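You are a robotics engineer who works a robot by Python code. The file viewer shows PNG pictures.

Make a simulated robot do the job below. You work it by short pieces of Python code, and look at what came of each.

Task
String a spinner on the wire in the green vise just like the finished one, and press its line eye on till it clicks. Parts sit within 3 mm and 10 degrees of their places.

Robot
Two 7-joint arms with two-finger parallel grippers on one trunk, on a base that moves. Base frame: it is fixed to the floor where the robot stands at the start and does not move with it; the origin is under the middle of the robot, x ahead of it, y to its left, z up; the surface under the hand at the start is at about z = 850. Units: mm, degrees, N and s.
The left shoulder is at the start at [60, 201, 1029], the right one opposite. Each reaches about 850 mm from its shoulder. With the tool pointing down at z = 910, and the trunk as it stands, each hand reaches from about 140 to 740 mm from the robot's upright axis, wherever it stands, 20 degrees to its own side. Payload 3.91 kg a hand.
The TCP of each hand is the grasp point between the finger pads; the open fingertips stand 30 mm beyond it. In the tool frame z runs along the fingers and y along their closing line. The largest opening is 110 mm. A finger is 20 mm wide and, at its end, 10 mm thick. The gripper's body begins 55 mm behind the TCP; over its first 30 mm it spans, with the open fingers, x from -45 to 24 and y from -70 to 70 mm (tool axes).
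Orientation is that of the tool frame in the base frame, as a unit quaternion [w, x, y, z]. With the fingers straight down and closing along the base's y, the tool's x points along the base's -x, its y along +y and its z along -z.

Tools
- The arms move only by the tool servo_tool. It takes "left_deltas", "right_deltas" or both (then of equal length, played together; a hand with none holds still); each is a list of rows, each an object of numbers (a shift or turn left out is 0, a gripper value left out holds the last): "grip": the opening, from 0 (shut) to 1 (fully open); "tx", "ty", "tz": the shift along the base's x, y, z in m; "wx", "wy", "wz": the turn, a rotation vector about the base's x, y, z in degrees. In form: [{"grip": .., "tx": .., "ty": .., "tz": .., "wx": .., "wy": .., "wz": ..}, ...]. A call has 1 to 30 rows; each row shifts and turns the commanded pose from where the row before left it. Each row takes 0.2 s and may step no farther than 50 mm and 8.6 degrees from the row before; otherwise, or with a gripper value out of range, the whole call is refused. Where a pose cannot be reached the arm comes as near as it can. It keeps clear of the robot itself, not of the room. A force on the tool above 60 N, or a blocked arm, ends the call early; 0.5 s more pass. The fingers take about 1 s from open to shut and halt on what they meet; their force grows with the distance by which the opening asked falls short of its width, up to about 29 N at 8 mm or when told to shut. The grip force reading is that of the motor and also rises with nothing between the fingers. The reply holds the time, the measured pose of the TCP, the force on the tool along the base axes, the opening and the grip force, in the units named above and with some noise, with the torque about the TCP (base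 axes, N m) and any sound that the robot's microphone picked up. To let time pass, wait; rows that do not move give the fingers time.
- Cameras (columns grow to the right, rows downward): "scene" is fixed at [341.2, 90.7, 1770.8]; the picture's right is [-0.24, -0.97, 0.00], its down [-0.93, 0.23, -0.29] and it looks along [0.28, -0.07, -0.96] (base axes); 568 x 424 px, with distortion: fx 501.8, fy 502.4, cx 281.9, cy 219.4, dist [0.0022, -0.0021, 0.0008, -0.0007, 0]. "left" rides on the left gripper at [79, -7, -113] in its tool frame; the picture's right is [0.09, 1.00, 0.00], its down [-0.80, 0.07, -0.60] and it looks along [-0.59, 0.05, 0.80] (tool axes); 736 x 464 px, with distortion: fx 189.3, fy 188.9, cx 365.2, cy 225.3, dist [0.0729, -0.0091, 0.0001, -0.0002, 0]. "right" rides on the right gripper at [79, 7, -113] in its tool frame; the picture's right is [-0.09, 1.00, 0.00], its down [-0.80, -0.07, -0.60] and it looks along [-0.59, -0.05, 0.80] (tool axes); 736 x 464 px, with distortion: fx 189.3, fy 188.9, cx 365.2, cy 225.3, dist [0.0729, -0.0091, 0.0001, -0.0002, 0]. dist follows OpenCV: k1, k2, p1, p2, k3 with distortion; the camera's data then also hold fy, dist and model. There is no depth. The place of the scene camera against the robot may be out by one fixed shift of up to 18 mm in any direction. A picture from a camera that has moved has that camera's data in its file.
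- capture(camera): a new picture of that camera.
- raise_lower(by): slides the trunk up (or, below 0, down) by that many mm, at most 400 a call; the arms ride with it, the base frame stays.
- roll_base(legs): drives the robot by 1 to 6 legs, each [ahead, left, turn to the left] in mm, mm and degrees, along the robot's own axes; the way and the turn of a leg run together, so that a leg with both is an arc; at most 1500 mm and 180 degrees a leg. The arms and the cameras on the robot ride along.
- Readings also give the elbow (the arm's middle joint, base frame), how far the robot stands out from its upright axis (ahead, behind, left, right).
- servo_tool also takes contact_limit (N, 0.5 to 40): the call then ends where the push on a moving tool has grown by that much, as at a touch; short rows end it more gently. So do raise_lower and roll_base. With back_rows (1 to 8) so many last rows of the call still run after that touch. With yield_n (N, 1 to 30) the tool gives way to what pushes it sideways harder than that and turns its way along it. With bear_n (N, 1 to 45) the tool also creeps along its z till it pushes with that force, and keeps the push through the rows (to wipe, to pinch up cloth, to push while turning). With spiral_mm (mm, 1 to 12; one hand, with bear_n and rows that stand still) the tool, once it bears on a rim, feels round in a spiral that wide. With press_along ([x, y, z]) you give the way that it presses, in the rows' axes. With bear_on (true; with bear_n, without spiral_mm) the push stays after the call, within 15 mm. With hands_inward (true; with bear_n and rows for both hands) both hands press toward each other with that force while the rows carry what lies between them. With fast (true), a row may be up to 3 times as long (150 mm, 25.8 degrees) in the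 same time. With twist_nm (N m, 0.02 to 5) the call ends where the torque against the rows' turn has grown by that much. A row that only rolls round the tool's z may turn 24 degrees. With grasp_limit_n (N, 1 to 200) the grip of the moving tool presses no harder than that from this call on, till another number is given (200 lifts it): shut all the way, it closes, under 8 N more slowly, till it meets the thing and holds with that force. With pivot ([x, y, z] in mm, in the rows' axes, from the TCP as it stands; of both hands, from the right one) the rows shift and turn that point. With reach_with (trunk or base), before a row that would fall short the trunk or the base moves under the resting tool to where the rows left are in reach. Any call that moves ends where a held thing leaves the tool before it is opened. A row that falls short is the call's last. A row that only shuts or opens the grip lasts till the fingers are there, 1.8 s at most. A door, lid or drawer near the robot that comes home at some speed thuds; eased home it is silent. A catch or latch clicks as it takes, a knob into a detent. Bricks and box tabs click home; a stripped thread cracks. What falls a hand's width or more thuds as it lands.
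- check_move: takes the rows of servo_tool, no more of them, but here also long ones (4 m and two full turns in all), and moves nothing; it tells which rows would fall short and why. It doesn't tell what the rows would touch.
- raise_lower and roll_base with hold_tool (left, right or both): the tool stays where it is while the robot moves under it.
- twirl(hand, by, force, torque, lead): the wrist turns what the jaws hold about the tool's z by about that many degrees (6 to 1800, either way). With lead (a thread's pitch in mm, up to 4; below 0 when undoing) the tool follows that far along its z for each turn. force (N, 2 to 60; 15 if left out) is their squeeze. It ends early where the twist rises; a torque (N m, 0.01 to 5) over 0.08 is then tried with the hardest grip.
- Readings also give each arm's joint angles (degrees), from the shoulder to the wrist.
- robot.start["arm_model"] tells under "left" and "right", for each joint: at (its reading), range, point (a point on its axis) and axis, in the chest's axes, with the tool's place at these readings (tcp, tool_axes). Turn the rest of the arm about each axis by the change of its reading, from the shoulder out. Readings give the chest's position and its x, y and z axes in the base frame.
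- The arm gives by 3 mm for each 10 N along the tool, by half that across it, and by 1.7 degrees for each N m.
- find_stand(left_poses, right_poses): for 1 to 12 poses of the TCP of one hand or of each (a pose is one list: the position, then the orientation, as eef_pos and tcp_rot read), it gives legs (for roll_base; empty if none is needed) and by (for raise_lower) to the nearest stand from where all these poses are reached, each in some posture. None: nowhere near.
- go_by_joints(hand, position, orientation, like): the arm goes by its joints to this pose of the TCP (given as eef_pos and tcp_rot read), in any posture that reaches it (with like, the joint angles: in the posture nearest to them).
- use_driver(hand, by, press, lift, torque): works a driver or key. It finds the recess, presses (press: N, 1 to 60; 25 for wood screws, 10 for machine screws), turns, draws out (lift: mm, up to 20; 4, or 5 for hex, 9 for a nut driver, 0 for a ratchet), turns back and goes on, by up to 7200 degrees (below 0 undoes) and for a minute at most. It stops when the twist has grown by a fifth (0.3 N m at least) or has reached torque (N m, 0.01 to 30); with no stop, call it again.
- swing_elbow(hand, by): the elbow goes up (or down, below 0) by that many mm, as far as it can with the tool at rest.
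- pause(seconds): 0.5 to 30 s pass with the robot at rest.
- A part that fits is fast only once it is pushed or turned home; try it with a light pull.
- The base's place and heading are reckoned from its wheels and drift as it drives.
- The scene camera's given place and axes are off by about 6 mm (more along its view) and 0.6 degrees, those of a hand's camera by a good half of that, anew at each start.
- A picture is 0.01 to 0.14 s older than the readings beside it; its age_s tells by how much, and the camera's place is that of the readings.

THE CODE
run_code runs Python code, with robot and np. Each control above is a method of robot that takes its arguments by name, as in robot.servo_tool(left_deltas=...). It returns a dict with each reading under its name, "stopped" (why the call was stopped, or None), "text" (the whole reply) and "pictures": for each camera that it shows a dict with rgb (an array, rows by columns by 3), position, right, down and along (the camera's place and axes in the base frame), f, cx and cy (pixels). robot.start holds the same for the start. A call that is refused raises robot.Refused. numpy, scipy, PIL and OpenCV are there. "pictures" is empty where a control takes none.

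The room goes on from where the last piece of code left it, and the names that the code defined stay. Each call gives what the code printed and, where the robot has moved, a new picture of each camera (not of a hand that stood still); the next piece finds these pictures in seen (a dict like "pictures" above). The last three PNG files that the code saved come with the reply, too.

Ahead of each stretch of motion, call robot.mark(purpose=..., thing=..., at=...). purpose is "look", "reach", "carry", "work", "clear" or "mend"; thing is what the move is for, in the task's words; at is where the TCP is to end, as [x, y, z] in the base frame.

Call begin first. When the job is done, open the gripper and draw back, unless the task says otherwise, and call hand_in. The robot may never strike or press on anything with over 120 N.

Request:
begin()

```text
The code runs in /workdir/runs/start0.
time_s: 0.0
left_eef_pos: [396.9, 204.0, 1162.6]
left_tcp_rot: [-0.001, 0.0, 1.0, 0.0]
left_ft_force: [0.1, 0.1, 0.8]
left_moment: [-0.01, -0.01, -0.01]
left_finger_gap: 110.0
left_gripper_force: 0.2
left_joint angles: [-18.1, 7.2, 0.9, 85.7, -19.1, 93.7, 18.9]
left_elbow: [100.4, 306.5, 1347.6]
right_eef_pos: [414.4, -164.1, 1170.7]
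right_tcp_rot: [0.0, 0.001, 1.0, 0.0]
right_ft_force: [-0.3, -0.6, -0.5]
right_moment: [-0.02, 0.0, 0.01]
right_finger_gap: 110.1
right_gripper_force: 0.0
right_joint angles: [-13.9, 12.7, 12.2, 80.7, -20.7, 95.6, 25.5]
right_elbow: [132.2, -298.6, 1342.4]
trunk travel left (down, up): [-473.0, 117.0]
robot x, y, heading: [0.9, -0.6, 0.2]
stands out: [464.0, 287.0, 376.0, 373.0]
chest position: [1.9, -0.9, 1029.2]
chest axes: [[1.0, 0.0, -0.0014], [0.0, 1.0, -0.0001], [0.0014, 0.0001, 1.0]]
at 0 s; pictures: scene, right, left
```

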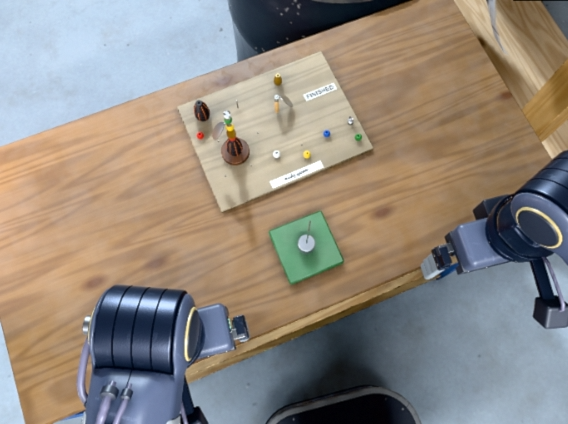

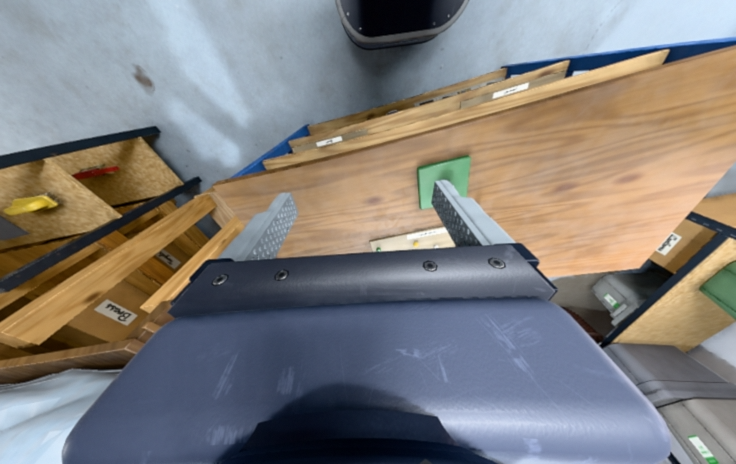

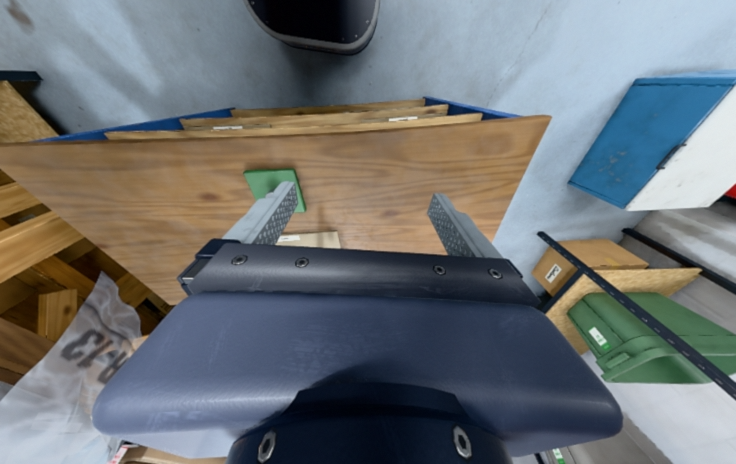

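```python
from PIL import Image
import cv2
print(robot.start.keys())
for k,v in robot.start['pictures'].items():
    print(k,{a:(b if a!='rgb' else b.shape) for a,b in v.items()})
print(robot.start['arm_model'])
ims=[robot.capture(camera='scene')['pictures']['scene']['rgb'].astype(float) for i in range(8)]
sc=np.mean(ims,0).astype(np.uint8)
def crop(im,x0,y0,x1,y1,s,name):
    Image.fromarray(im[y0:y1,x0:x1]).resize(((x1-x0)*s,(y1-y0)*s),Image.BICUBIC).save(name)
crop(sc,170,40,390,220,6,'a.png')
crop(sc,255,195,360,295,8,'b.png')
crop(sc,180,85,270,175,12,'c.png')
```

```text
dict_keys(['stopped', 'text', 'time_s', 'left_eef_pos', 'left_tcp_rot', 'left_ft_force', 'left_moment', 'left_finger_gap', 'left_gripper_force', 'left_joint angles', 'left_elbow', 'right_eef_pos', 'right_tcp_rot', 'right_ft_force', 'right_moment', 'right_finger_gap', 'right_gripper_force', 'right_joint angles', 'right_elbow', 'trunk travel left (down, up)', 'robot x, y, heading', 'stands out', 'chest position', 'chest axes', 'pictures', 'arm_model'])
scene {'position': array([ 341.2,   90.7, 1770.8]), 'right': array([-0.2427, -0.9701,  0.    ]), 'down': array([-0.9293,  0.2325, -0.287 ]), 'along': array([ 0.2784, -0.0697, -0.9579]), 'f': 501.8, 'cx': 281.9, 'cy': 219.4, 'fy': 502.4, 'dist': array([ 0.0022, -0.0021,  0.0008, -0.0007,  0.    ]), 'model': 'radial', 'age_s': 0.122, 'rgb': (424, 568, 3)}
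right {'position': array([ 336.4, -157.2, 1282.3]), 'right': array([ 8.740e-02,  9.961e-01, -4.000e-04]), 'down': array([ 0.8011, -0.07  ,  0.5944]), 'along': array([ 0.592 , -0.0523, -0.8042]), 'f': 189.3, 'cx': 365.2, 'cy': 225.3, 'fy': 188.9, 'dist': array([ 0.0729, -0.0091,  0.0001, -0.0002,  0.    ]), 'model': 'radial', 'age_s': 0.135, 'rgb': (464, 736, 3)}
left {'position': array([ 317.9,  197.7, 1275.8]), 'right': array([-8.990e-02,  9.959e-01, -6.000e-04]), 'down': array([0.802 , 0.0728, 0.5929]), 'along': array([ 0.5905,  0.0527, -0.8053]), 'f': 189.3, 'cx': 365.2, 'cy': 225.3, 'fy': 188.9, 'dist': array([ 0.0729, -0.0091,  0.0001, -0.0002,  0.    ]), 'model': 'radial', 'age_s': 0.126, 'rgb': (464, 736, 3)}
{'left': {'at': [-18.08, 7.17, 0.91, 85.72, -19.08, 93.65, 18.86], 'range': [[-129.0, 129.0], [-84.0, 118.0], [-147.0, 147.0], [2.0, 152.0], [-164.0, 164.0], [-115.0, 115.0], [-172.0, 172.0]], 'point': [[58.8, 146.2, -150.9], [58.6, 201.3, 0.3], [70.5, 232.1, 96.2], [98.2, 304.0, 319.9], [192.5, 271.8, 326.4], [392.8, 203.4, 340.3], [393.0, 203.4, 270.3]], 'axis': [[-0.0013, 0.3428, 0.9394], [0.3108, 0.893, -0.3255], [-0.1174, -0.3037, -0.9455], [0.3257, 0.8876, -0.3256], [-0.9443, 0.3225, -0.0654], [0.3232, 0.9463, 0.0006], [-0.0018, 0.0, 1.0]], 'slides': [False, False, False, False, False, False, False], 'tcp': [393.2, 203.4, 135.3], 'tool_axes': [[-1.0, 0.0, -0.0018], [0.0, 1.0, 0.0], [0.0018, 0.0, -1.0]]}, 'right': {'at': [-13.86, 12.71, 12.16, 80.74, -20.71, 95.56, 25.54], 'range': [[-129.0, 129.0], [-84.0, 118.0], [-147.0, 147.0], [2.0, 152.0], [-164.0, 164.0], [-115.0, 115.0], [-172.0, 172.0]], 'point': [[58.8, -146.3, -150.9], [58.6, -201.5, 0.3], [80.1, -230.4, 95.1], [130.3, -297.8, 316.2], [220.0, -255.1, 326.1], [410.6, -164.2, 347.0], [410.7, -164.2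, 277.0]], 'axis': [[0.0013, 0.343, -0.9394], [-0.24, 0.912, 0.3327], [0.2123, -0.2851, 0.9347], [-0.4341, 0.8294, 0.3516], [0.8983, 0.4283, 0.0987], [-0.4303, 0.9027, -0.0004], [0.0018, 0.0005, -1.0]], 'slides': [False, False, False, False, False, False, False], 'tcp': [410.9, -164.1, 142.0], 'tool_axes': [[-1.0, 0.0009, -0.0018], [0.0009, 1.0, 0.0005], [0.0018, 0.0005, -1.0]]}}
at 0 s; pictures: a.png, b.png, c.png
```

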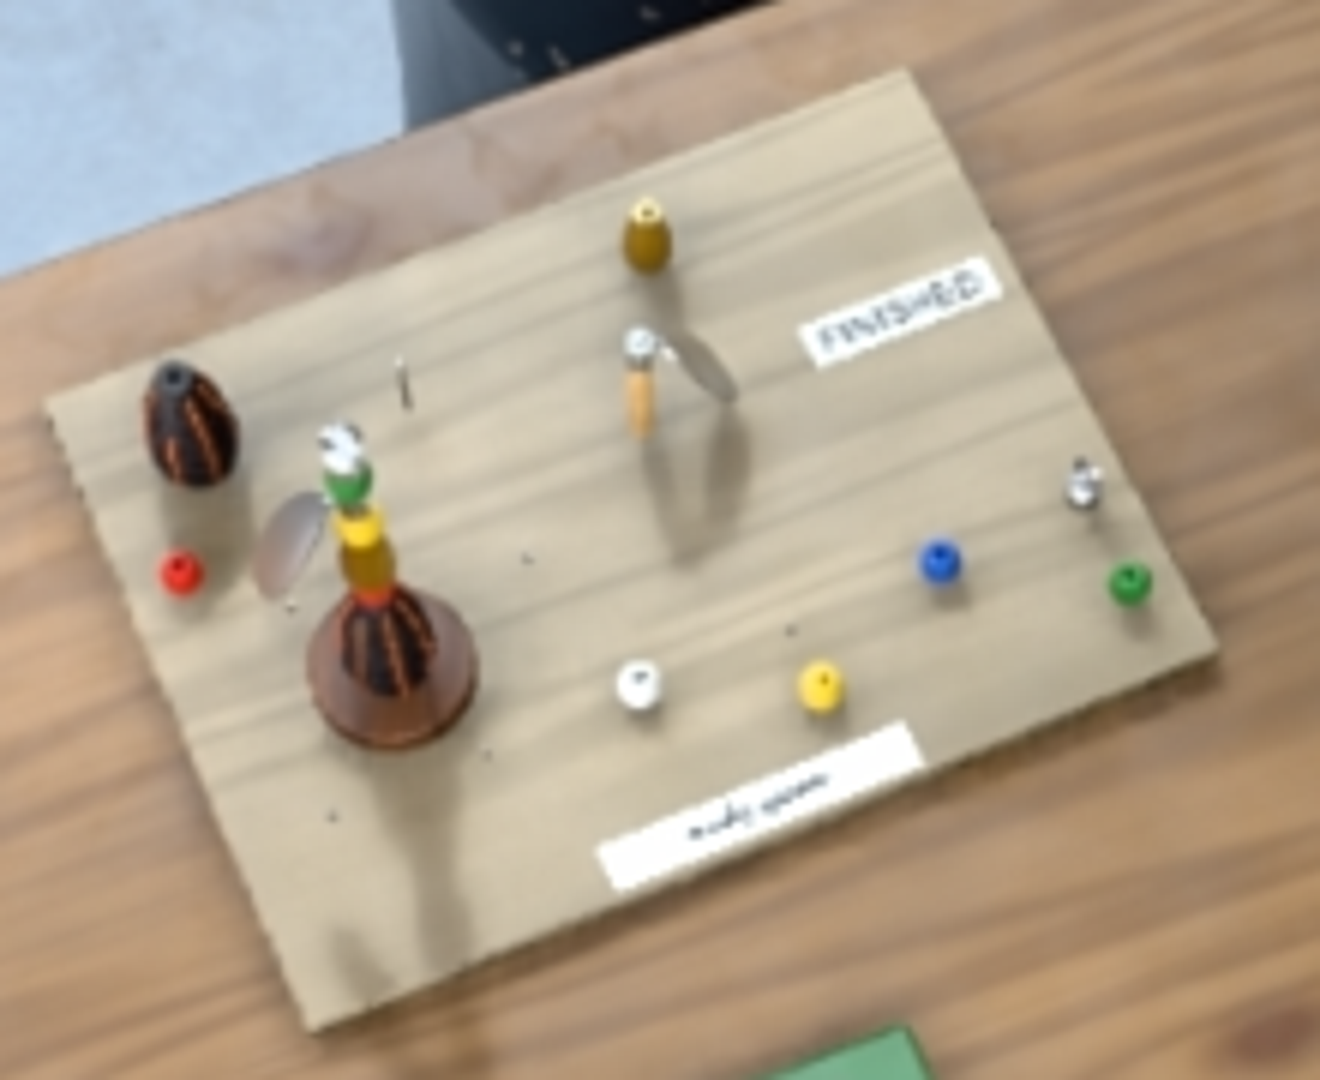

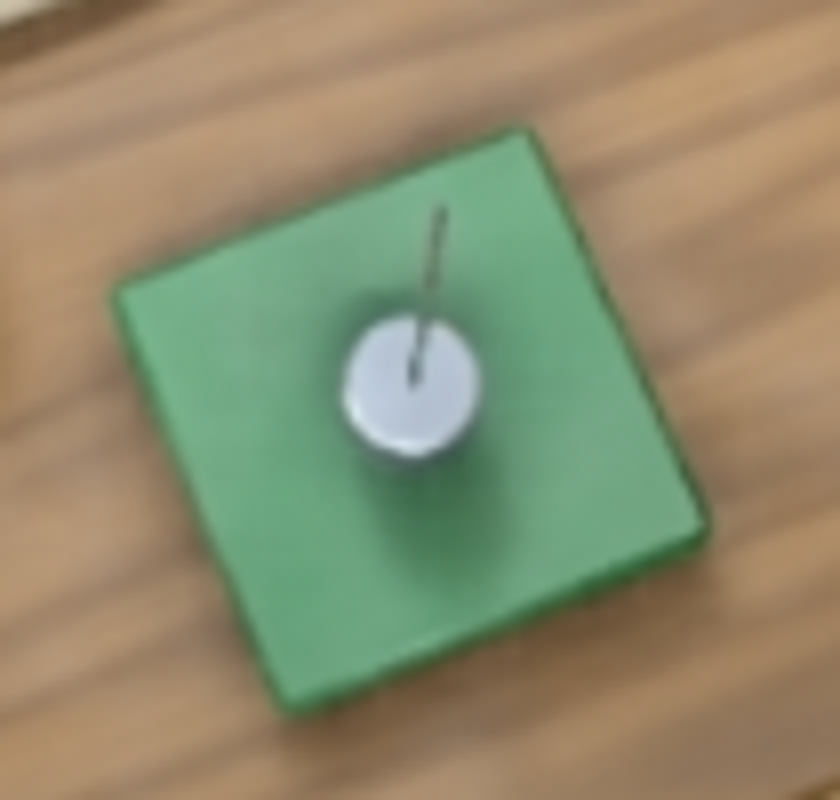

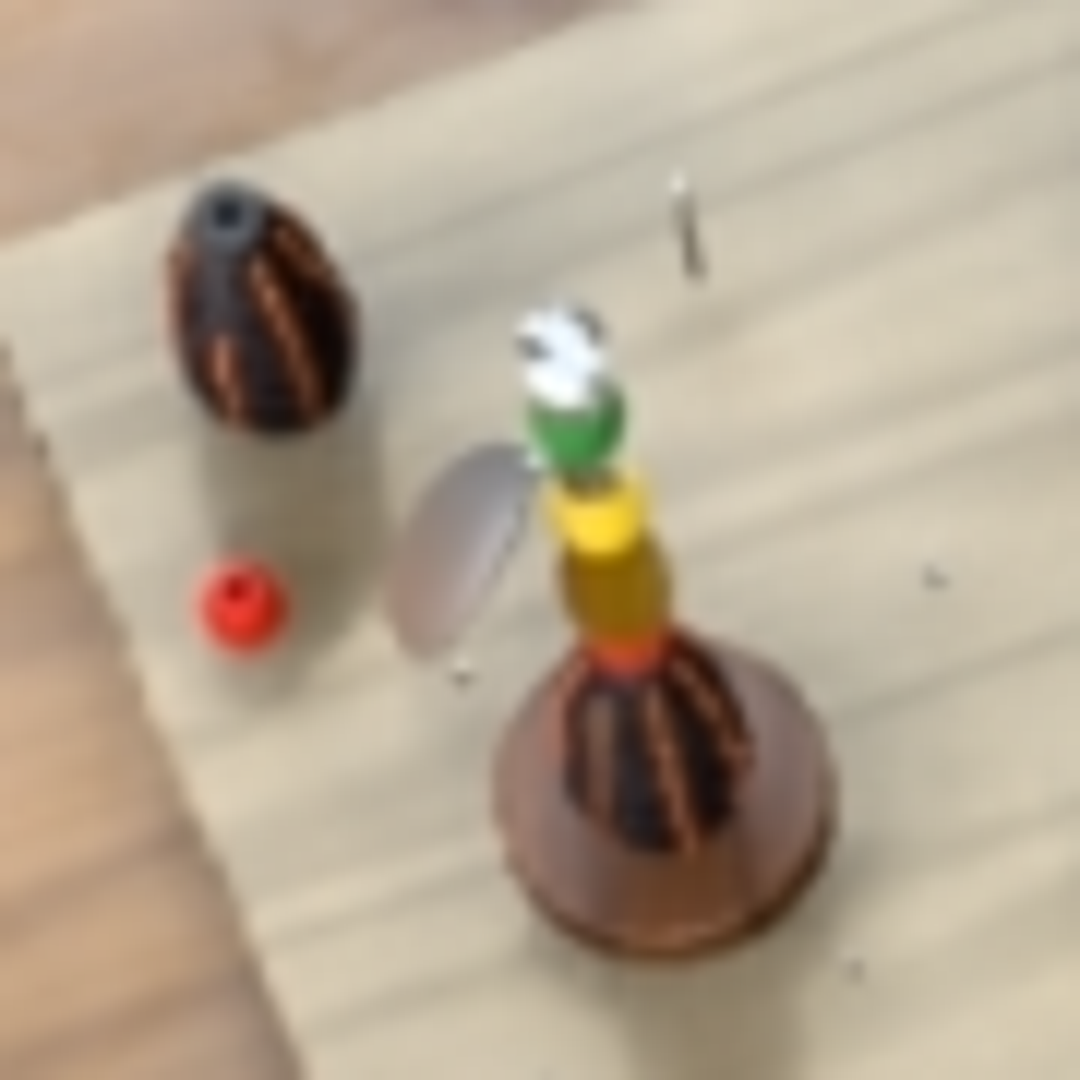

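```python
from scipy.spatial.transform import Rotation as R
def Kof(c): return np.array([[c['f'],0,c['cx']],[0,c.get('fy',c['f']),c['cy']],[0,0,1.]])
def Rof(c):
    M=np.array([c['right'],c['down'],c['along']]).T
    u,s,vt=np.linalg.svd(M); return u@vt
def ray(c,uv):
    p=cv2.undistortPointsIter(np.array([[uv]],float),Kof(c),np.array(c['dist'],float),None,None,(cv2.TERM_CRITERIA_COUNT+cv2.TERM_CRITERIA_EPS,100,1e-10))[0,0]
    d=Rof(c)@np.array([p[0],p[1],1.]); return np.array(c['position'],float),d/np.linalg.norm(d)
def onz(c,uv,z):
    o,d=ray(c,uv); return o+d*(z-o[2])/d[2]
def proj(c,P):
    P=np.atleast_2d(np.array(P,float)); q=(P-np.array(c['position']))@Rof(c)
    return cv2.projectPoints(q,np.zeros(3),np.zeros(3),Kof(c),np.array(c['dist'],float))[0][:,0]
def tri(obs):
    A=np.zeros((3,3));b=np.zeros(3)
    for c,uv in obs:
        o,d=ray(c,uv);M=np.eye(3)-np.outer(d,d);A+=M;b+=M@o
    P=np.linalg.solve(A,b); return P,[np.round(proj(c,P)[0]-uv,2) for c,uv in obs]
np.set_printoptions(precision=2,suppress=True)
S0=robot.start['pictures']['scene']
def A(u,v): return (170+(u+.5)/6-.5,40+(v+.5)/6-.5)
def B(u,v): return (255+(u+.5)/8-.5,195+(v+.5)/8-.5)
for n,uv,z in [('board1',A(47,402),858),('board2',A(905,68),858),('board3',A(1218,650),858),('board4',A(312,1028),858),
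 ('skirt',A(197,450),870),('skirt top',A(175,377),900),('red',A(181,573),866),('brass',A(647,245),872),('brasstop',A(647,211),885),('clevis post base',A(640,432),858),('clevis',A(640,343),910),
 ('white',A(638,686),866),('yellow',A(821,688),866),('blue',A(940,562),866),('green',A(1130,584),866),('eye',A(1083,490),868),('fin base',A(393,665),868),('fin top',A(340,440),1000),('pin',A(408,408),858),
 ('v1',B(115,290),860),('v2',B(525,125),860),('v3',B(708,525),860),('v4',B(288,708),860),('vtop',B(413,385),890),('wire top',B(442,207),1010)]:
    print(n,onz(S0,uv,z))
L0=robot.start['pictures']['left'];R0=robot.start['pictures']['right']
crop(L0['rgb'],220,150,360,260,8,'a.png');crop(R0['rgb'],350,140,490,260,8,'b.png')
```

```text
board1 [890.48 172.44 858.  ]
board2 [ 946.77 -144.78  858.  ]
board3 [ 706.33 -186.2   858.  ]
board4 [650.81 131.85 858.  ]
skirt [853.54 126.22 870.  ]
skirt top [864.07 126.72 900.  ]
red [812.74 140.49 866.  ]
brass [891.4  -37.61 872.  ]
brasstop [896.07 -38.88 885.  ]
clevis post base [830.69 -20.   858.  ]
clevis [833.83 -21.36 910.  ]
white [736.79   3.78 866.  ]
yellow [721.61 -54.02 866.  ]
blue [ 755.8  -103.82  866.  ]
green [ 732.9  -162.55  866.  ]
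eye [ 768.73 -156.6   868.  ]
fin base [762.54  79.77 868.  ]
fin top [ 772.82   80.89 1000.  ]
pin [858.57  54.15 858.  ]
v1 [590.11  53.55 860.  ]
v2 [605.97 -50.77 860.  ]
v3 [502.15 -66.23 860.  ]
v4 [484.56  38.5  860.  ]
vtop [543.97  -5.3  890.  ]
wire top [ 549.94   -7.06 1010.  ]
at 0 s; pictures: a.png, b.png
```

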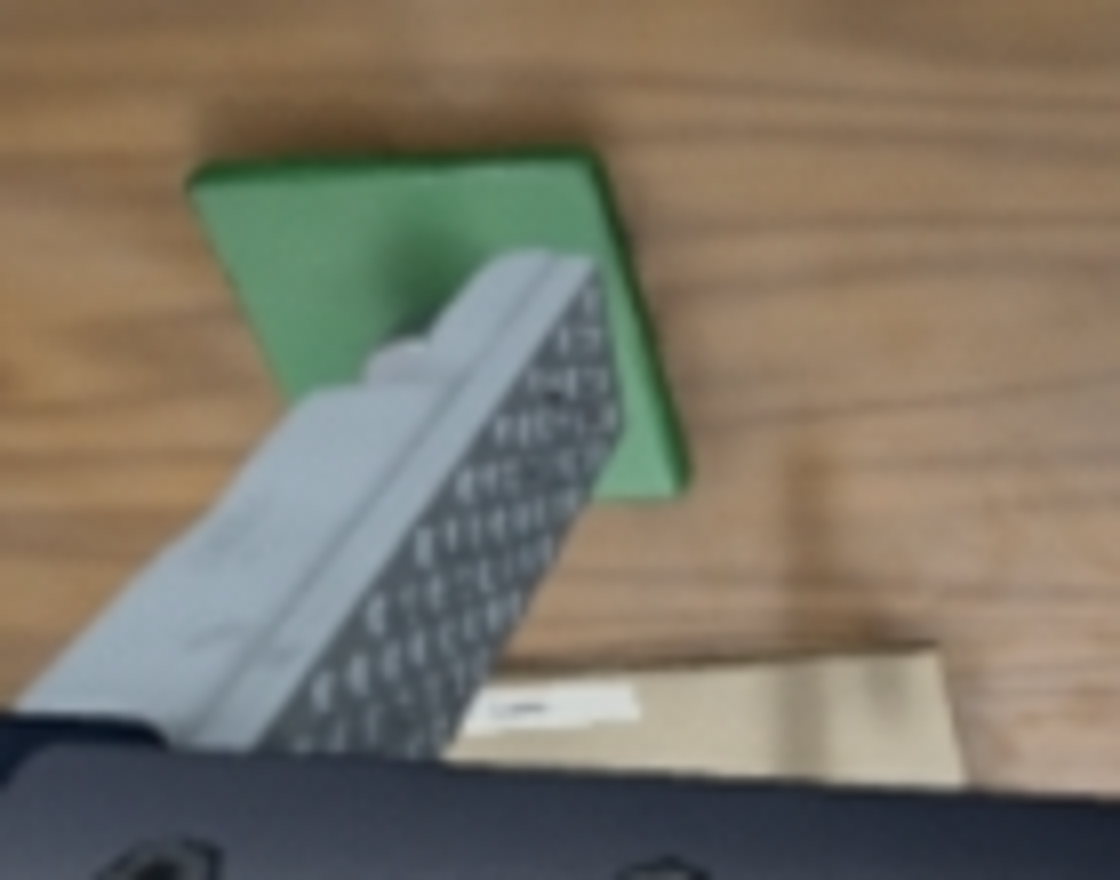

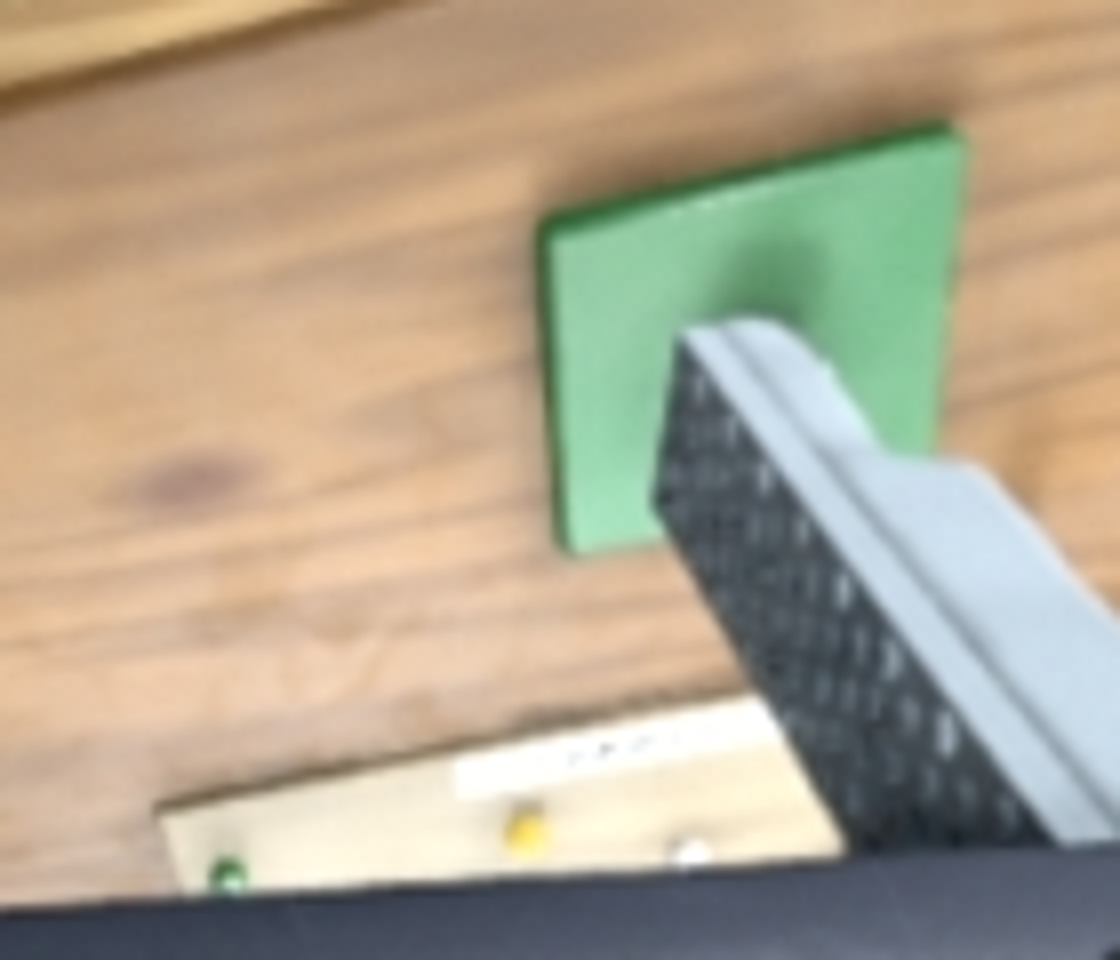

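```python
for uv in [(192,366),(420,268),(300,320)]: print('edge',onz(S0,uv,850))
for uv in [(0,146),(410,1)]: print('far edge',onz(S0,uv,850))
for uv in [(100,142),(300,134),(548,116)]: print('L edge',onz(L0,uv,850))
for uv in [(213,185),(450,128),(700,57)]: print('R edge',onz(R0,uv,850))
for z in (200,300,400): print(z,onz(S0,(360,386),z),onz(S0,(290,405),z),onz(L0,(330,48),z),onz(R0,(380,44),z))
def CL(u,v): return (220+(u+.5)/8-.5,150+(v+.5)/8-.5)
def CR(u,v): return (350+(u+.5)/8-.5,140+(v+.5)/8-.5)
print(tri([(L0,CL(190,187)),(R0,CR(552,240))]))
print(tri([(L0,CL(585,165)),(R0,CR(965,140))]))
print(tri([(L0,CL(190,187)),(R0,CR(552,240)),(S0,B(708,525))]))
print(tri([(L0,CL(585,165)),(R0,CR(965,140)),(S0,B(288,708))]))
print(tri([(L0,CL(938,650)),(S0,A(312,1028))]))
print(tri([(R0,CR(160,812)),(S0,A(1218,650))]))
crop(sc,0,0,568,424,2,'a.png')
crop(sc,400,130,568,340,5,'b.png')
crop(sc,70,270,270,424,5,'c.png')
```

```text
edge [386.3  242.43 850.  ]
edge [ 454.95 -202.87  850.  ]
edge [417.08  37.96 850.  ]
far edge [894.53 533.52 850.  ]
far edge [1027.4  -372.27  850.  ]
L edge [ 474.65 -310.28  850.  ]
L edge [412.87  73.42 850.  ]
L edge [346.32 542.74 850.  ]
R edge [ 504.92 -533.59  850.  ]
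R edge [426.42   6.07 850.  ]
R edge [370.39 371.11 850.  ]
200 [ 240.88 -123.57  200.  ] [240.14  91.25 200.  ] [230.75  46.29 200.  ] [231.15 -88.42 200.  ]
300 [ 247.27 -109.93  300.  ] [246.57  91.22 300.  ] [238.85  60.36 300.  ] [240.88 -94.77 300.  ]
400 [253.66 -96.29 400.  ] [253.01  91.18 400.  ] [246.95  74.44 400.  ] [ 250.6  -101.13  400.  ]
(array([500.37, -52.33, 865.69]), [array([-0.06, -0.4 ]), array([0.02, 0.39])])
(array([483.93,  52.87, 864.68]), [array([-0.  , -0.04]), array([-0.  ,  0.04])])
(array([500.41, -56.87, 866.75]), [array([-2.57, -0.43]), array([-1.96,  0.78]), array([-4.21,  1.35])])
(array([483.03,  47.66, 867.76]), [array([-2.99, -0.19]), array([-1.88,  0.32]), array([-4.62,  1.33])])
(array([658.47, 139.37, 843.82]), [array([-2.34, -1.08]), array([-3.78, -0.54])])
(array([ 699.04, -179.1 ,  871.25]), [array([-0.88,  0.75]), array([-1.21,  1.26])])
at 0 s; pictures: a.png, b.png, c.png
```

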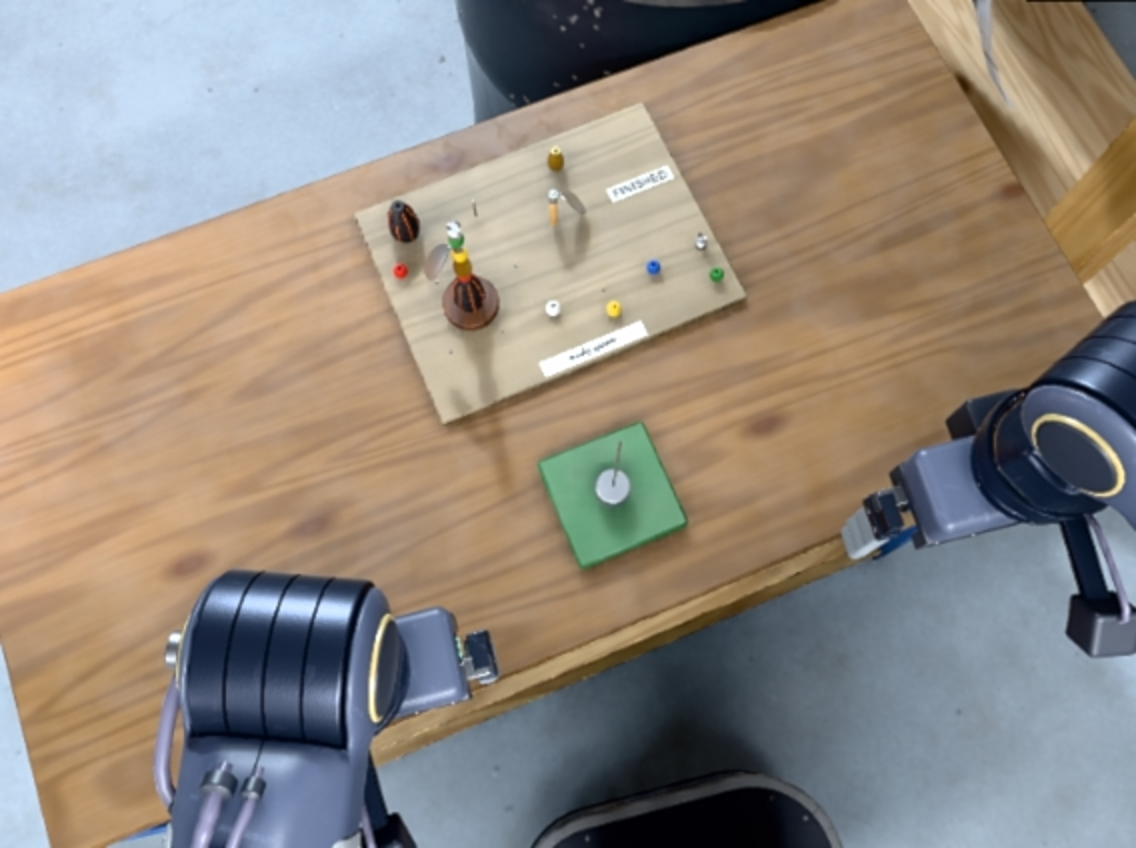

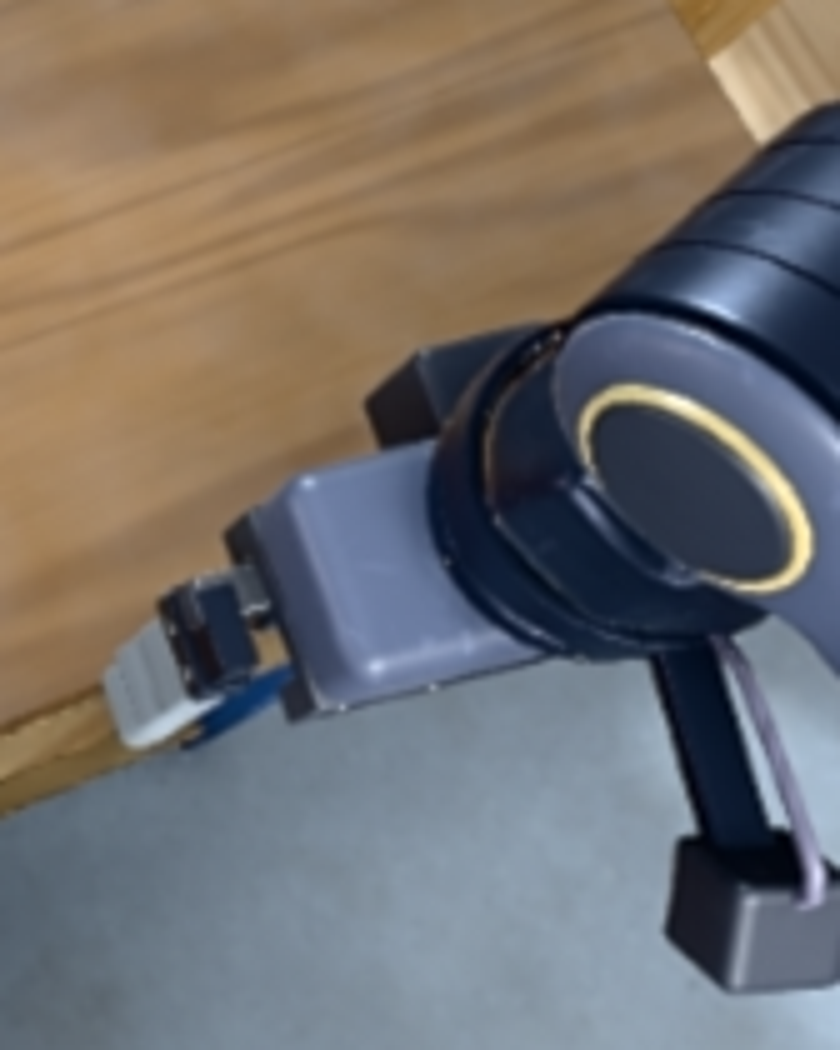

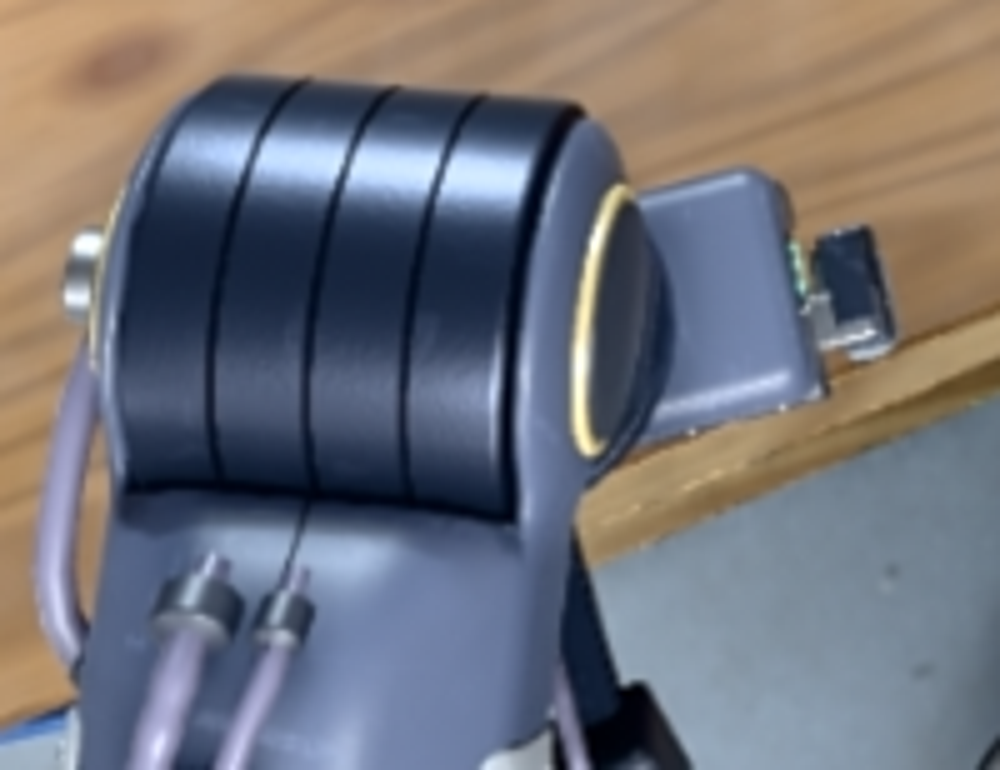

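```python
RD=np.array([[-1,0,0],[0,1,0],[0,0,-1.]])
def ori(yaw,tilt): return R.from_euler('z',yaw,degrees=True)*R.from_euler('y',-tilt,degrees=True)*R.from_matrix(RD)
def q_of(r): x=r.as_quat(); return [float(x[3]),float(x[0]),float(x[1]),float(x[2])]
def r_of(q): return R.from_quat([q[1],q[2],q[3],q[0]])
def tcp_for(P,r,off=(5,0,26)): return np.array(P,float)-r.apply(off)
def pose(P,yaw,tilt):
    r=ori(yaw,tilt); return [float(v) for v in tcp_for(P,r)]+q_of(r)
print(ori(0,30).as_matrix())
for t in (25,30,35):
    lp=[pose((853,140,875),-65,t),pose((813,154,865),-65,t),pose((545,9,1045),-45,t),pose((545,9,930),-45,t)]
    rp=[pose((891,-24,875),50,t),pose((721,-40,865),40,t),pose((831,-7,910),80,t),pose((733,-148,865),10,t),pose((545,9,1045),40,t)]
    print(t,robot.find_stand(left_poses=lp,right_poses=rp)['text'])
```

```text
[[-0.87  0.    0.5 ]
 [ 0.    1.    0.  ]
 [-0.5   0.   -0.87]]
25 legs: None
by: None
30 legs: None
by: None
35 legs: None
by: None
at 0 s; pictures: scene
```

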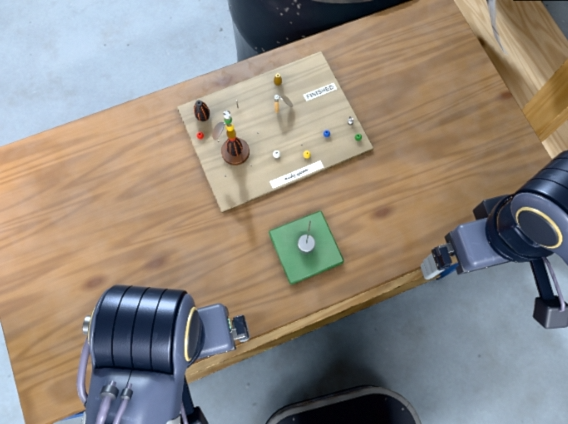

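```python
from scipy.optimize import least_squares
AM=robot.start['arm_model']
def fk(hand,q,chest=(1.9,-0.9,1029.2),head=0):
    m=AM[hand];Rm=np.eye(3);t=np.zeros(3);pts=[]
    for i in range(7):
        p=np.array(m['point'][i]);a=np.array(m['axis'][i]);a=a/np.linalg.norm(a)
        pts.append(Rm@p+t)
        Ri=R.from_rotvec(a*np.radians(q[i]-m['at'][i])).as_matrix()
        t=t+Rm@(p-Ri@p);Rm=Rm@Ri
    C=R.from_euler('z',head,degrees=True).as_matrix()
    return C@(Rm@np.array(m['tcp'])+t)+chest, R.from_matrix(C@Rm@np.array(m['tool_axes']).T), np.array(pts)@C.T+chest
def ik(hand,P,r,q0=None,**k):
    m=AM[hand];q0=np.array(m['at'] if q0 is None else q0,float);lo,hi=np.array(m['range']).T
    def f(q):
        p,rr,_=fk(hand,q,**k);return np.r_[p-P,(rr*r.inv()).as_rotvec(degrees=True)*4,(q-q0)*0.01]
    s=least_squares(f,np.clip(q0,lo+1,hi-1),bounds=(lo,hi));return s.x,np.linalg.norm(s.fun[:6])
for t in (30,40):
  for h,P,y in [('left',(853,140,875),-65),('left',(813,154,865),-65),('left',(545,9,1045),-45),('left',(545,9,930),-45),('right',(891,-24,875),50),('right',(721,-40,865),40),('right',(831,-7,910),80),('right',(733,-148,865),10),('right',(545,9,1045),40)]:
    r=ori(y,t);q,e=ik(h,tcp_for(P,r),r,chest=(137,5,1029),head=3)
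    print(t,h,P,y,np.round(q),round(e,1),robot.find_stand(**{h+'_poses':[pose(P,y,t)]})['text'].replace('\n',' '))
```

```text
30 left (853, 140, 875) -65 [  4.  71.  21.  33. -14.  66. -65.] 0.0 legs: [[75.0, 150.0, 0.0], [0.0, 0.0, -60.0]] by: 0.0
30 left (813, 154, 865) -65 [ 11.  63.  25.  52. -17.  57. -62.] 0.0 legs: [[75.0, 75.0, 0.0], [0.0, 0.0, -30.0]] by: 0.0
30 left (545, 9, 1045) -45 [-23.  14.  15. 109. -20.  41.  -1.] 0.0 legs: [] by: 0.0
30 left (545, 9, 930) -45 [-23.  25.  10. 120. -36.  20.  11.] 0.0 legs: [] by: 0.0
30 right (891, -24, 875) 50 [  0.  72.  23.  34. -25.  56. -37.] 0.0 legs: [[150.0, -150.0, 0.0], [0.0, 0.0, 60.0]] by: -100.0
30 right (721, -40, 865) 40 [  3.  44.  17.  95. -42.  24.   2.] 0.0 legs: [[75.0, 0.0, 0.0]] by: 0.0
30 right (831, -7, 910) 80 [  2.  69.  30.  37. -21.  70. -64.] 0.0 legs: [[150.0, -150.0, 0.0], [0.0, 0.0, 30.0]] by: 100.0
30 right (733, -148, 865) 10 [ -7.  38.  -6. 100. -44.  17.  30.] 0.0 legs: [[75.0, 0.0, 0.0]] by: 0.0
30 right (545, 9, 1045) 40 [-17.  10.  21. 113. -28.  42.  14.] 0.0 legs: [] by: 0.0
40 left (853, 140, 875) -65 [ 11.  70.  29.  40. -10.  59. -70.] 0.0 legs: [[75.0, 150.0, 0.0], [0.0, 0.0, -60.0]] by: 0.0
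40 left (813, 154, 865) -65 [ 18.  64.  33.  57. -14.  51. -68.] 0.0 legs: [[75.0, 75.0, 0.0], [0.0, 0.0, -30.0]] by: 0.0
40 left (545, 9, 1045) -45 [-20.  10.  15. 117. -18.  27.  -4.] 0.0 legs: [] by: 0.0
40 left (545, 9, 930) -45 [-30.  23.  -3. 128. -33.   1.   8.] 0.0 legs: [] by: 0.0
40 right (891, -24, 875) 50 [  8.  69.  31.  47. -26.  42. -39.] 0.0 legs: [[150.0, -150.0, 0.0], [0.0, 0.0, 30.0]] by: 0.0
40 right (721, -40, 865) 40 [  4.  42.  13. 102. -45.   7.   4.] 0.0 legs: [[75.0, 0.0, 0.0]] by: 0.0
40 right (831, -7, 910) 80 [  9.  68.  37.  43. -18.  64. -69.] 0.0 legs: [[150.0, -150.0, 0.0], [0.0, 0.0, 30.0]] by: 0.0
40 right (733, -148, 865) 10 [  23.   42.   32.  107. -108.   29.   79.] 0.0 legs: [[75.0, 0.0, 0.0]] by: 0.0
40 right (545, 9, 1045) 40 [-17.   6.  18. 121. -31.  27.  16.] 0.0 legs: [] by: 0.0
at 0 s; pictures: scene
```

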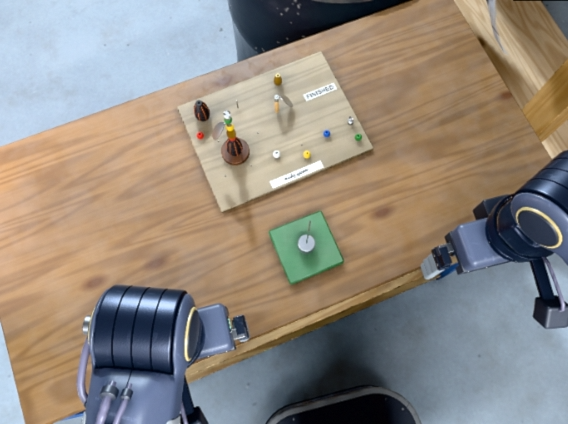

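```python
print(tri([(L0,(425,97)),(R0,(505,66))]))
print(tri([(L0,(233,108)),(R0,(308,125))]))
print(tri([(L0,(549,116)),(R0,(736,45))]))
crop(L0['rgb'],80,0,580,170,3,'a.png');crop(R0['rgb'],200,0,736,200,3,'b.png')
for z in (0,100,400,700): print(z,onz(S0,(300,336),z))
```

```text
(array([356.15, 517.4 ,  39.95]), [array([-0.,  0.]), array([ 0., -0.])])
(array([ 508.15, -506.98,   26.1 ]), [array([-0.07, -0.22]), array([0.05, 0.19])])
(array([369.82, 762.38, 583.15]), [array([-1.22,  2.26]), array([ 1.96, -3.07])])
0 [434.73   2.95   0.  ]
100 [429.45   7.91 100.  ]
400 [413.6   22.77 400.  ]
700 [397.76  37.64 700.  ]
at 0 s; pictures: a.png, b.png
```

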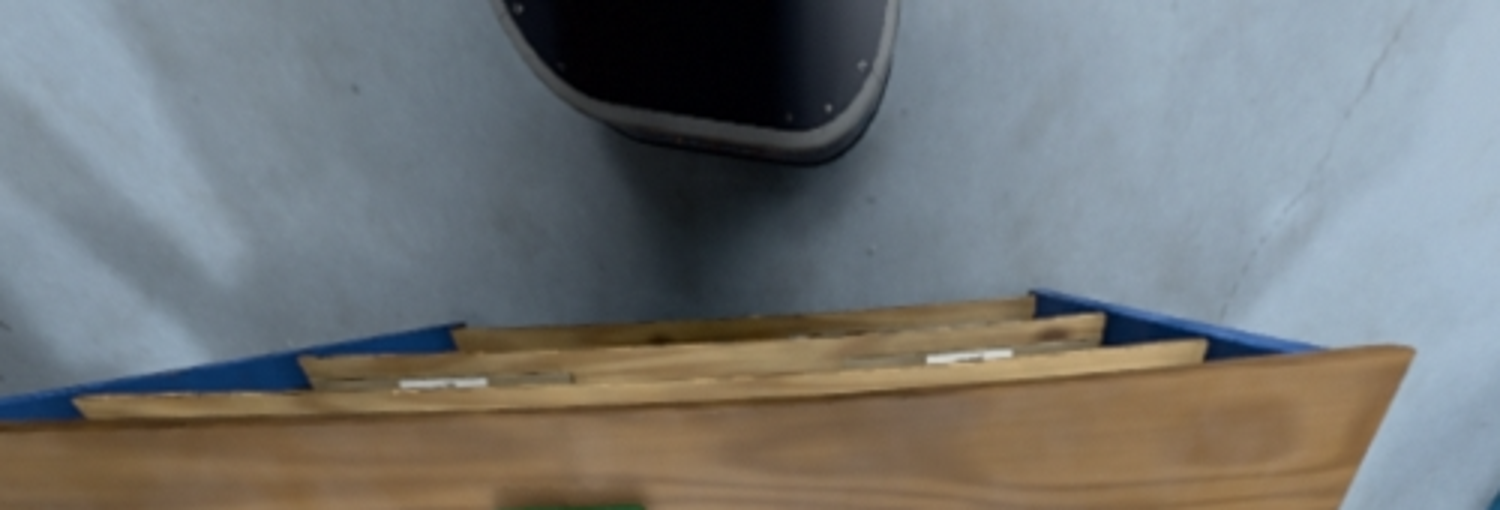

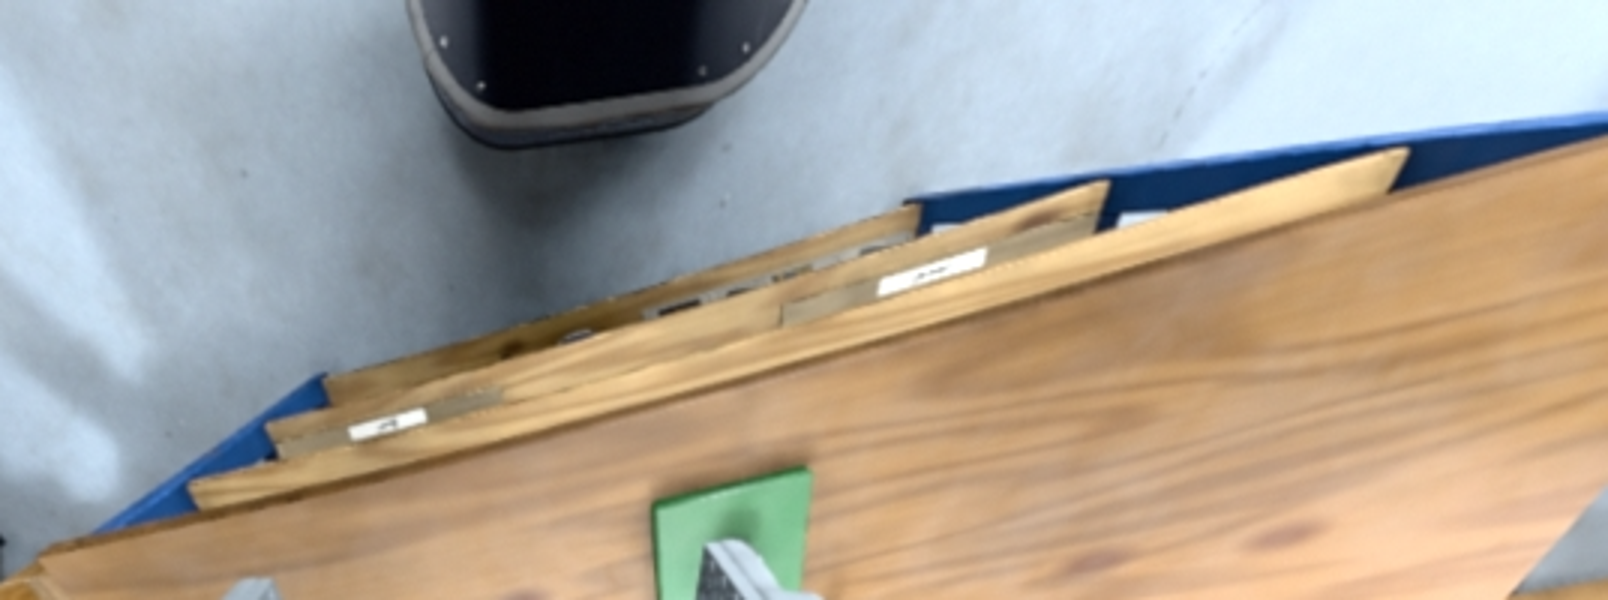

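```python
robot.mark(purpose='reach',thing='spinner parts on the board',at=[534,228,1163])
r=robot.roll_base(legs=[[148,0,3]])
print(r['text'])
last=r
```

```text
time_s: 1.4
left_eef_pos: [530.5, 227.9, 1164.5]
left_tcp_rot: [0.001, -0.024, 1.0, -0.001]
left_ft_force: [-1.1, -0.3, 0.1]
left_moment: [-0.01, 0.01, -0.04]
left_finger_gap: 110.0
left_gripper_force: 0.0
left_joint angles: [-18.2, 6.9, 1.0, 85.8, -19.1, 93.8, 18.9]
left_elbow: [230.0, 310.9, 1347.9]
right_eef_pos: [566.7, -139.1, 1172.2]
right_tcp_rot: [-0.001, -0.024, 1.0, 0.0]
right_ft_force: [-0.2, 1.0, 0.0]
right_moment: [0.0, -0.02, -0.03]
right_finger_gap: 110.1
right_gripper_force: 0.1
right_joint angles: [-13.9, 12.4, 12.2, 81.0, -20.6, 95.7, 25.6]
right_elbow: [291.9, -287.0, 1344.5]
trunk travel left (down, up): [-473.0, 117.0]
robot x, y, heading: [147.3, 7.2, 3.0]
stands out: [461.0, 287.0, 377.0, 374.0]
chest position: [146.3, 4.7, 1029.3]
chest axes: [[0.9988, 0.0497, -0.0004], [-0.0497, 0.9988, -0.0001], [0.0004, 0.0001, 1.0]]
at 1 s; pictures: scene, right, left
```

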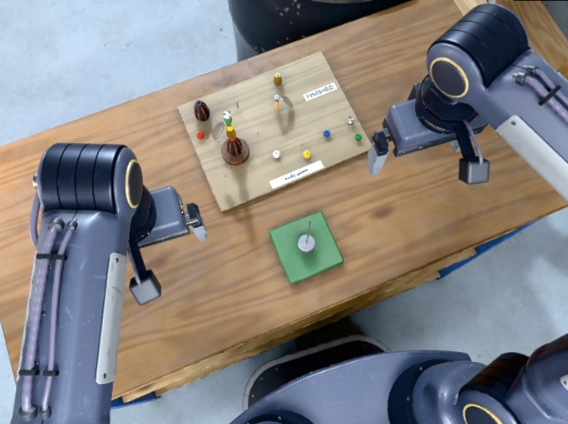

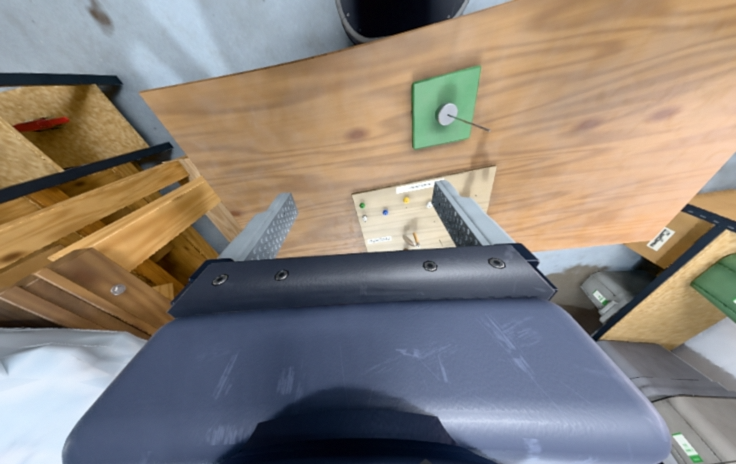

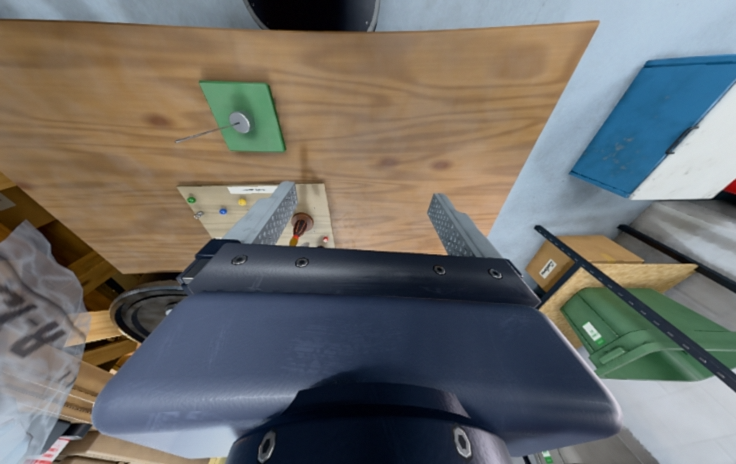

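```python
V={}
def grab(cam,n=6,name=None):
    rs=[robot.capture(camera=cam) for i in range(n)]
    ps=[x['pictures'][cam] for x in rs]
    c=dict(ps[-1])
    for k in ('position','right','down','along'): c[k]=np.mean([p[k] for p in ps],0)
    c['img']=np.mean([p['rgb'].astype(np.float32) for p in ps],0); c['rgb']=np.clip(c['img']+.5,0,255).astype(np.uint8)
    c['sd']=np.std([p['position'] for p in ps],0); c['cam']=cam
    c['isd']=np.std([p['rgb'].astype(np.float32) for p in ps],0).mean()
    if name: V[name]=c
    return c
print(robot.capture(camera='left')['text'])
L1=grab('left',name='L1');R1=grab('right',name='R1');S1=grab('scene',name='S1')
print(L1['position'],L1['sd'],L1['isd'],R1['position'],R1['sd'],R1['isd'])
from PIL import ImageDraw
def show(c,x0,y0,x1,y1,s,name,pts=None,step=10,gamma=1,lines=None):
    x0,y0,x1,y1=[int(round(v)) for v in (x0,y0,x1,y1)]
    x0=max(x0,0);y0=max(y0,0);x1=min(x1,c['rgb'].shape[1]);y1=min(y1,c['rgb'].shape[0])
    a=c['rgb'][y0:y1,x0:x1]
    if gamma!=1: a=(255*(a/255.)**gamma).astype(np.uint8)
    im=Image.fromarray(a).resize(((x1-x0)*s,(y1-y0)*s),Image.BICUBIC);d=ImageDraw.Draw(im)
    for x in range(-(-x0//step)*step,x1,step):
        X=(x-x0+.5)*s;d.line([X,0,X,8],fill=(255,255,0));d.text((X+2,8),str(x),fill=(255,255,0))
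    for y in range(-(-y0//step)*step,y1,step):
        Y=(y-y0+.5)*s;d.line([0,Y,8,Y],fill=(255,255,0));d.text((10,Y-5),str(y),fill=(255,255,0))
    if pts is not None:
        for u,v in pts:
            X=(u-x0+.5)*s;Y=(v-y0+.5)*s;d.line([X-4,Y,X+4,Y],fill=(255,0,255));d.line([X,Y-4,X,Y+4],fill=(255,0,255))
    if lines is not None:
        for l in lines: d.line([((u-x0+.5)*s,(v-y0+.5)*s) for u,v in l],fill=(0,255,255))
    if name: im.save(name)
    return im
def U(x0,y0,s,u,v): return np.array((x0+u/s-.5,y0+v/s-.5))
show(L1,165,70,345,255,6,'a.png');show(R1,345,60,505,255,6,'b.png')
```

```text
taken
[ 452.1  217.2 1277.7] [0. 0. 0.] 7.7372117 [ 486.9 -136.3 1283.5] [0. 0. 0.] 5.3263702
at 1 s; pictures: a.png, b.png
```

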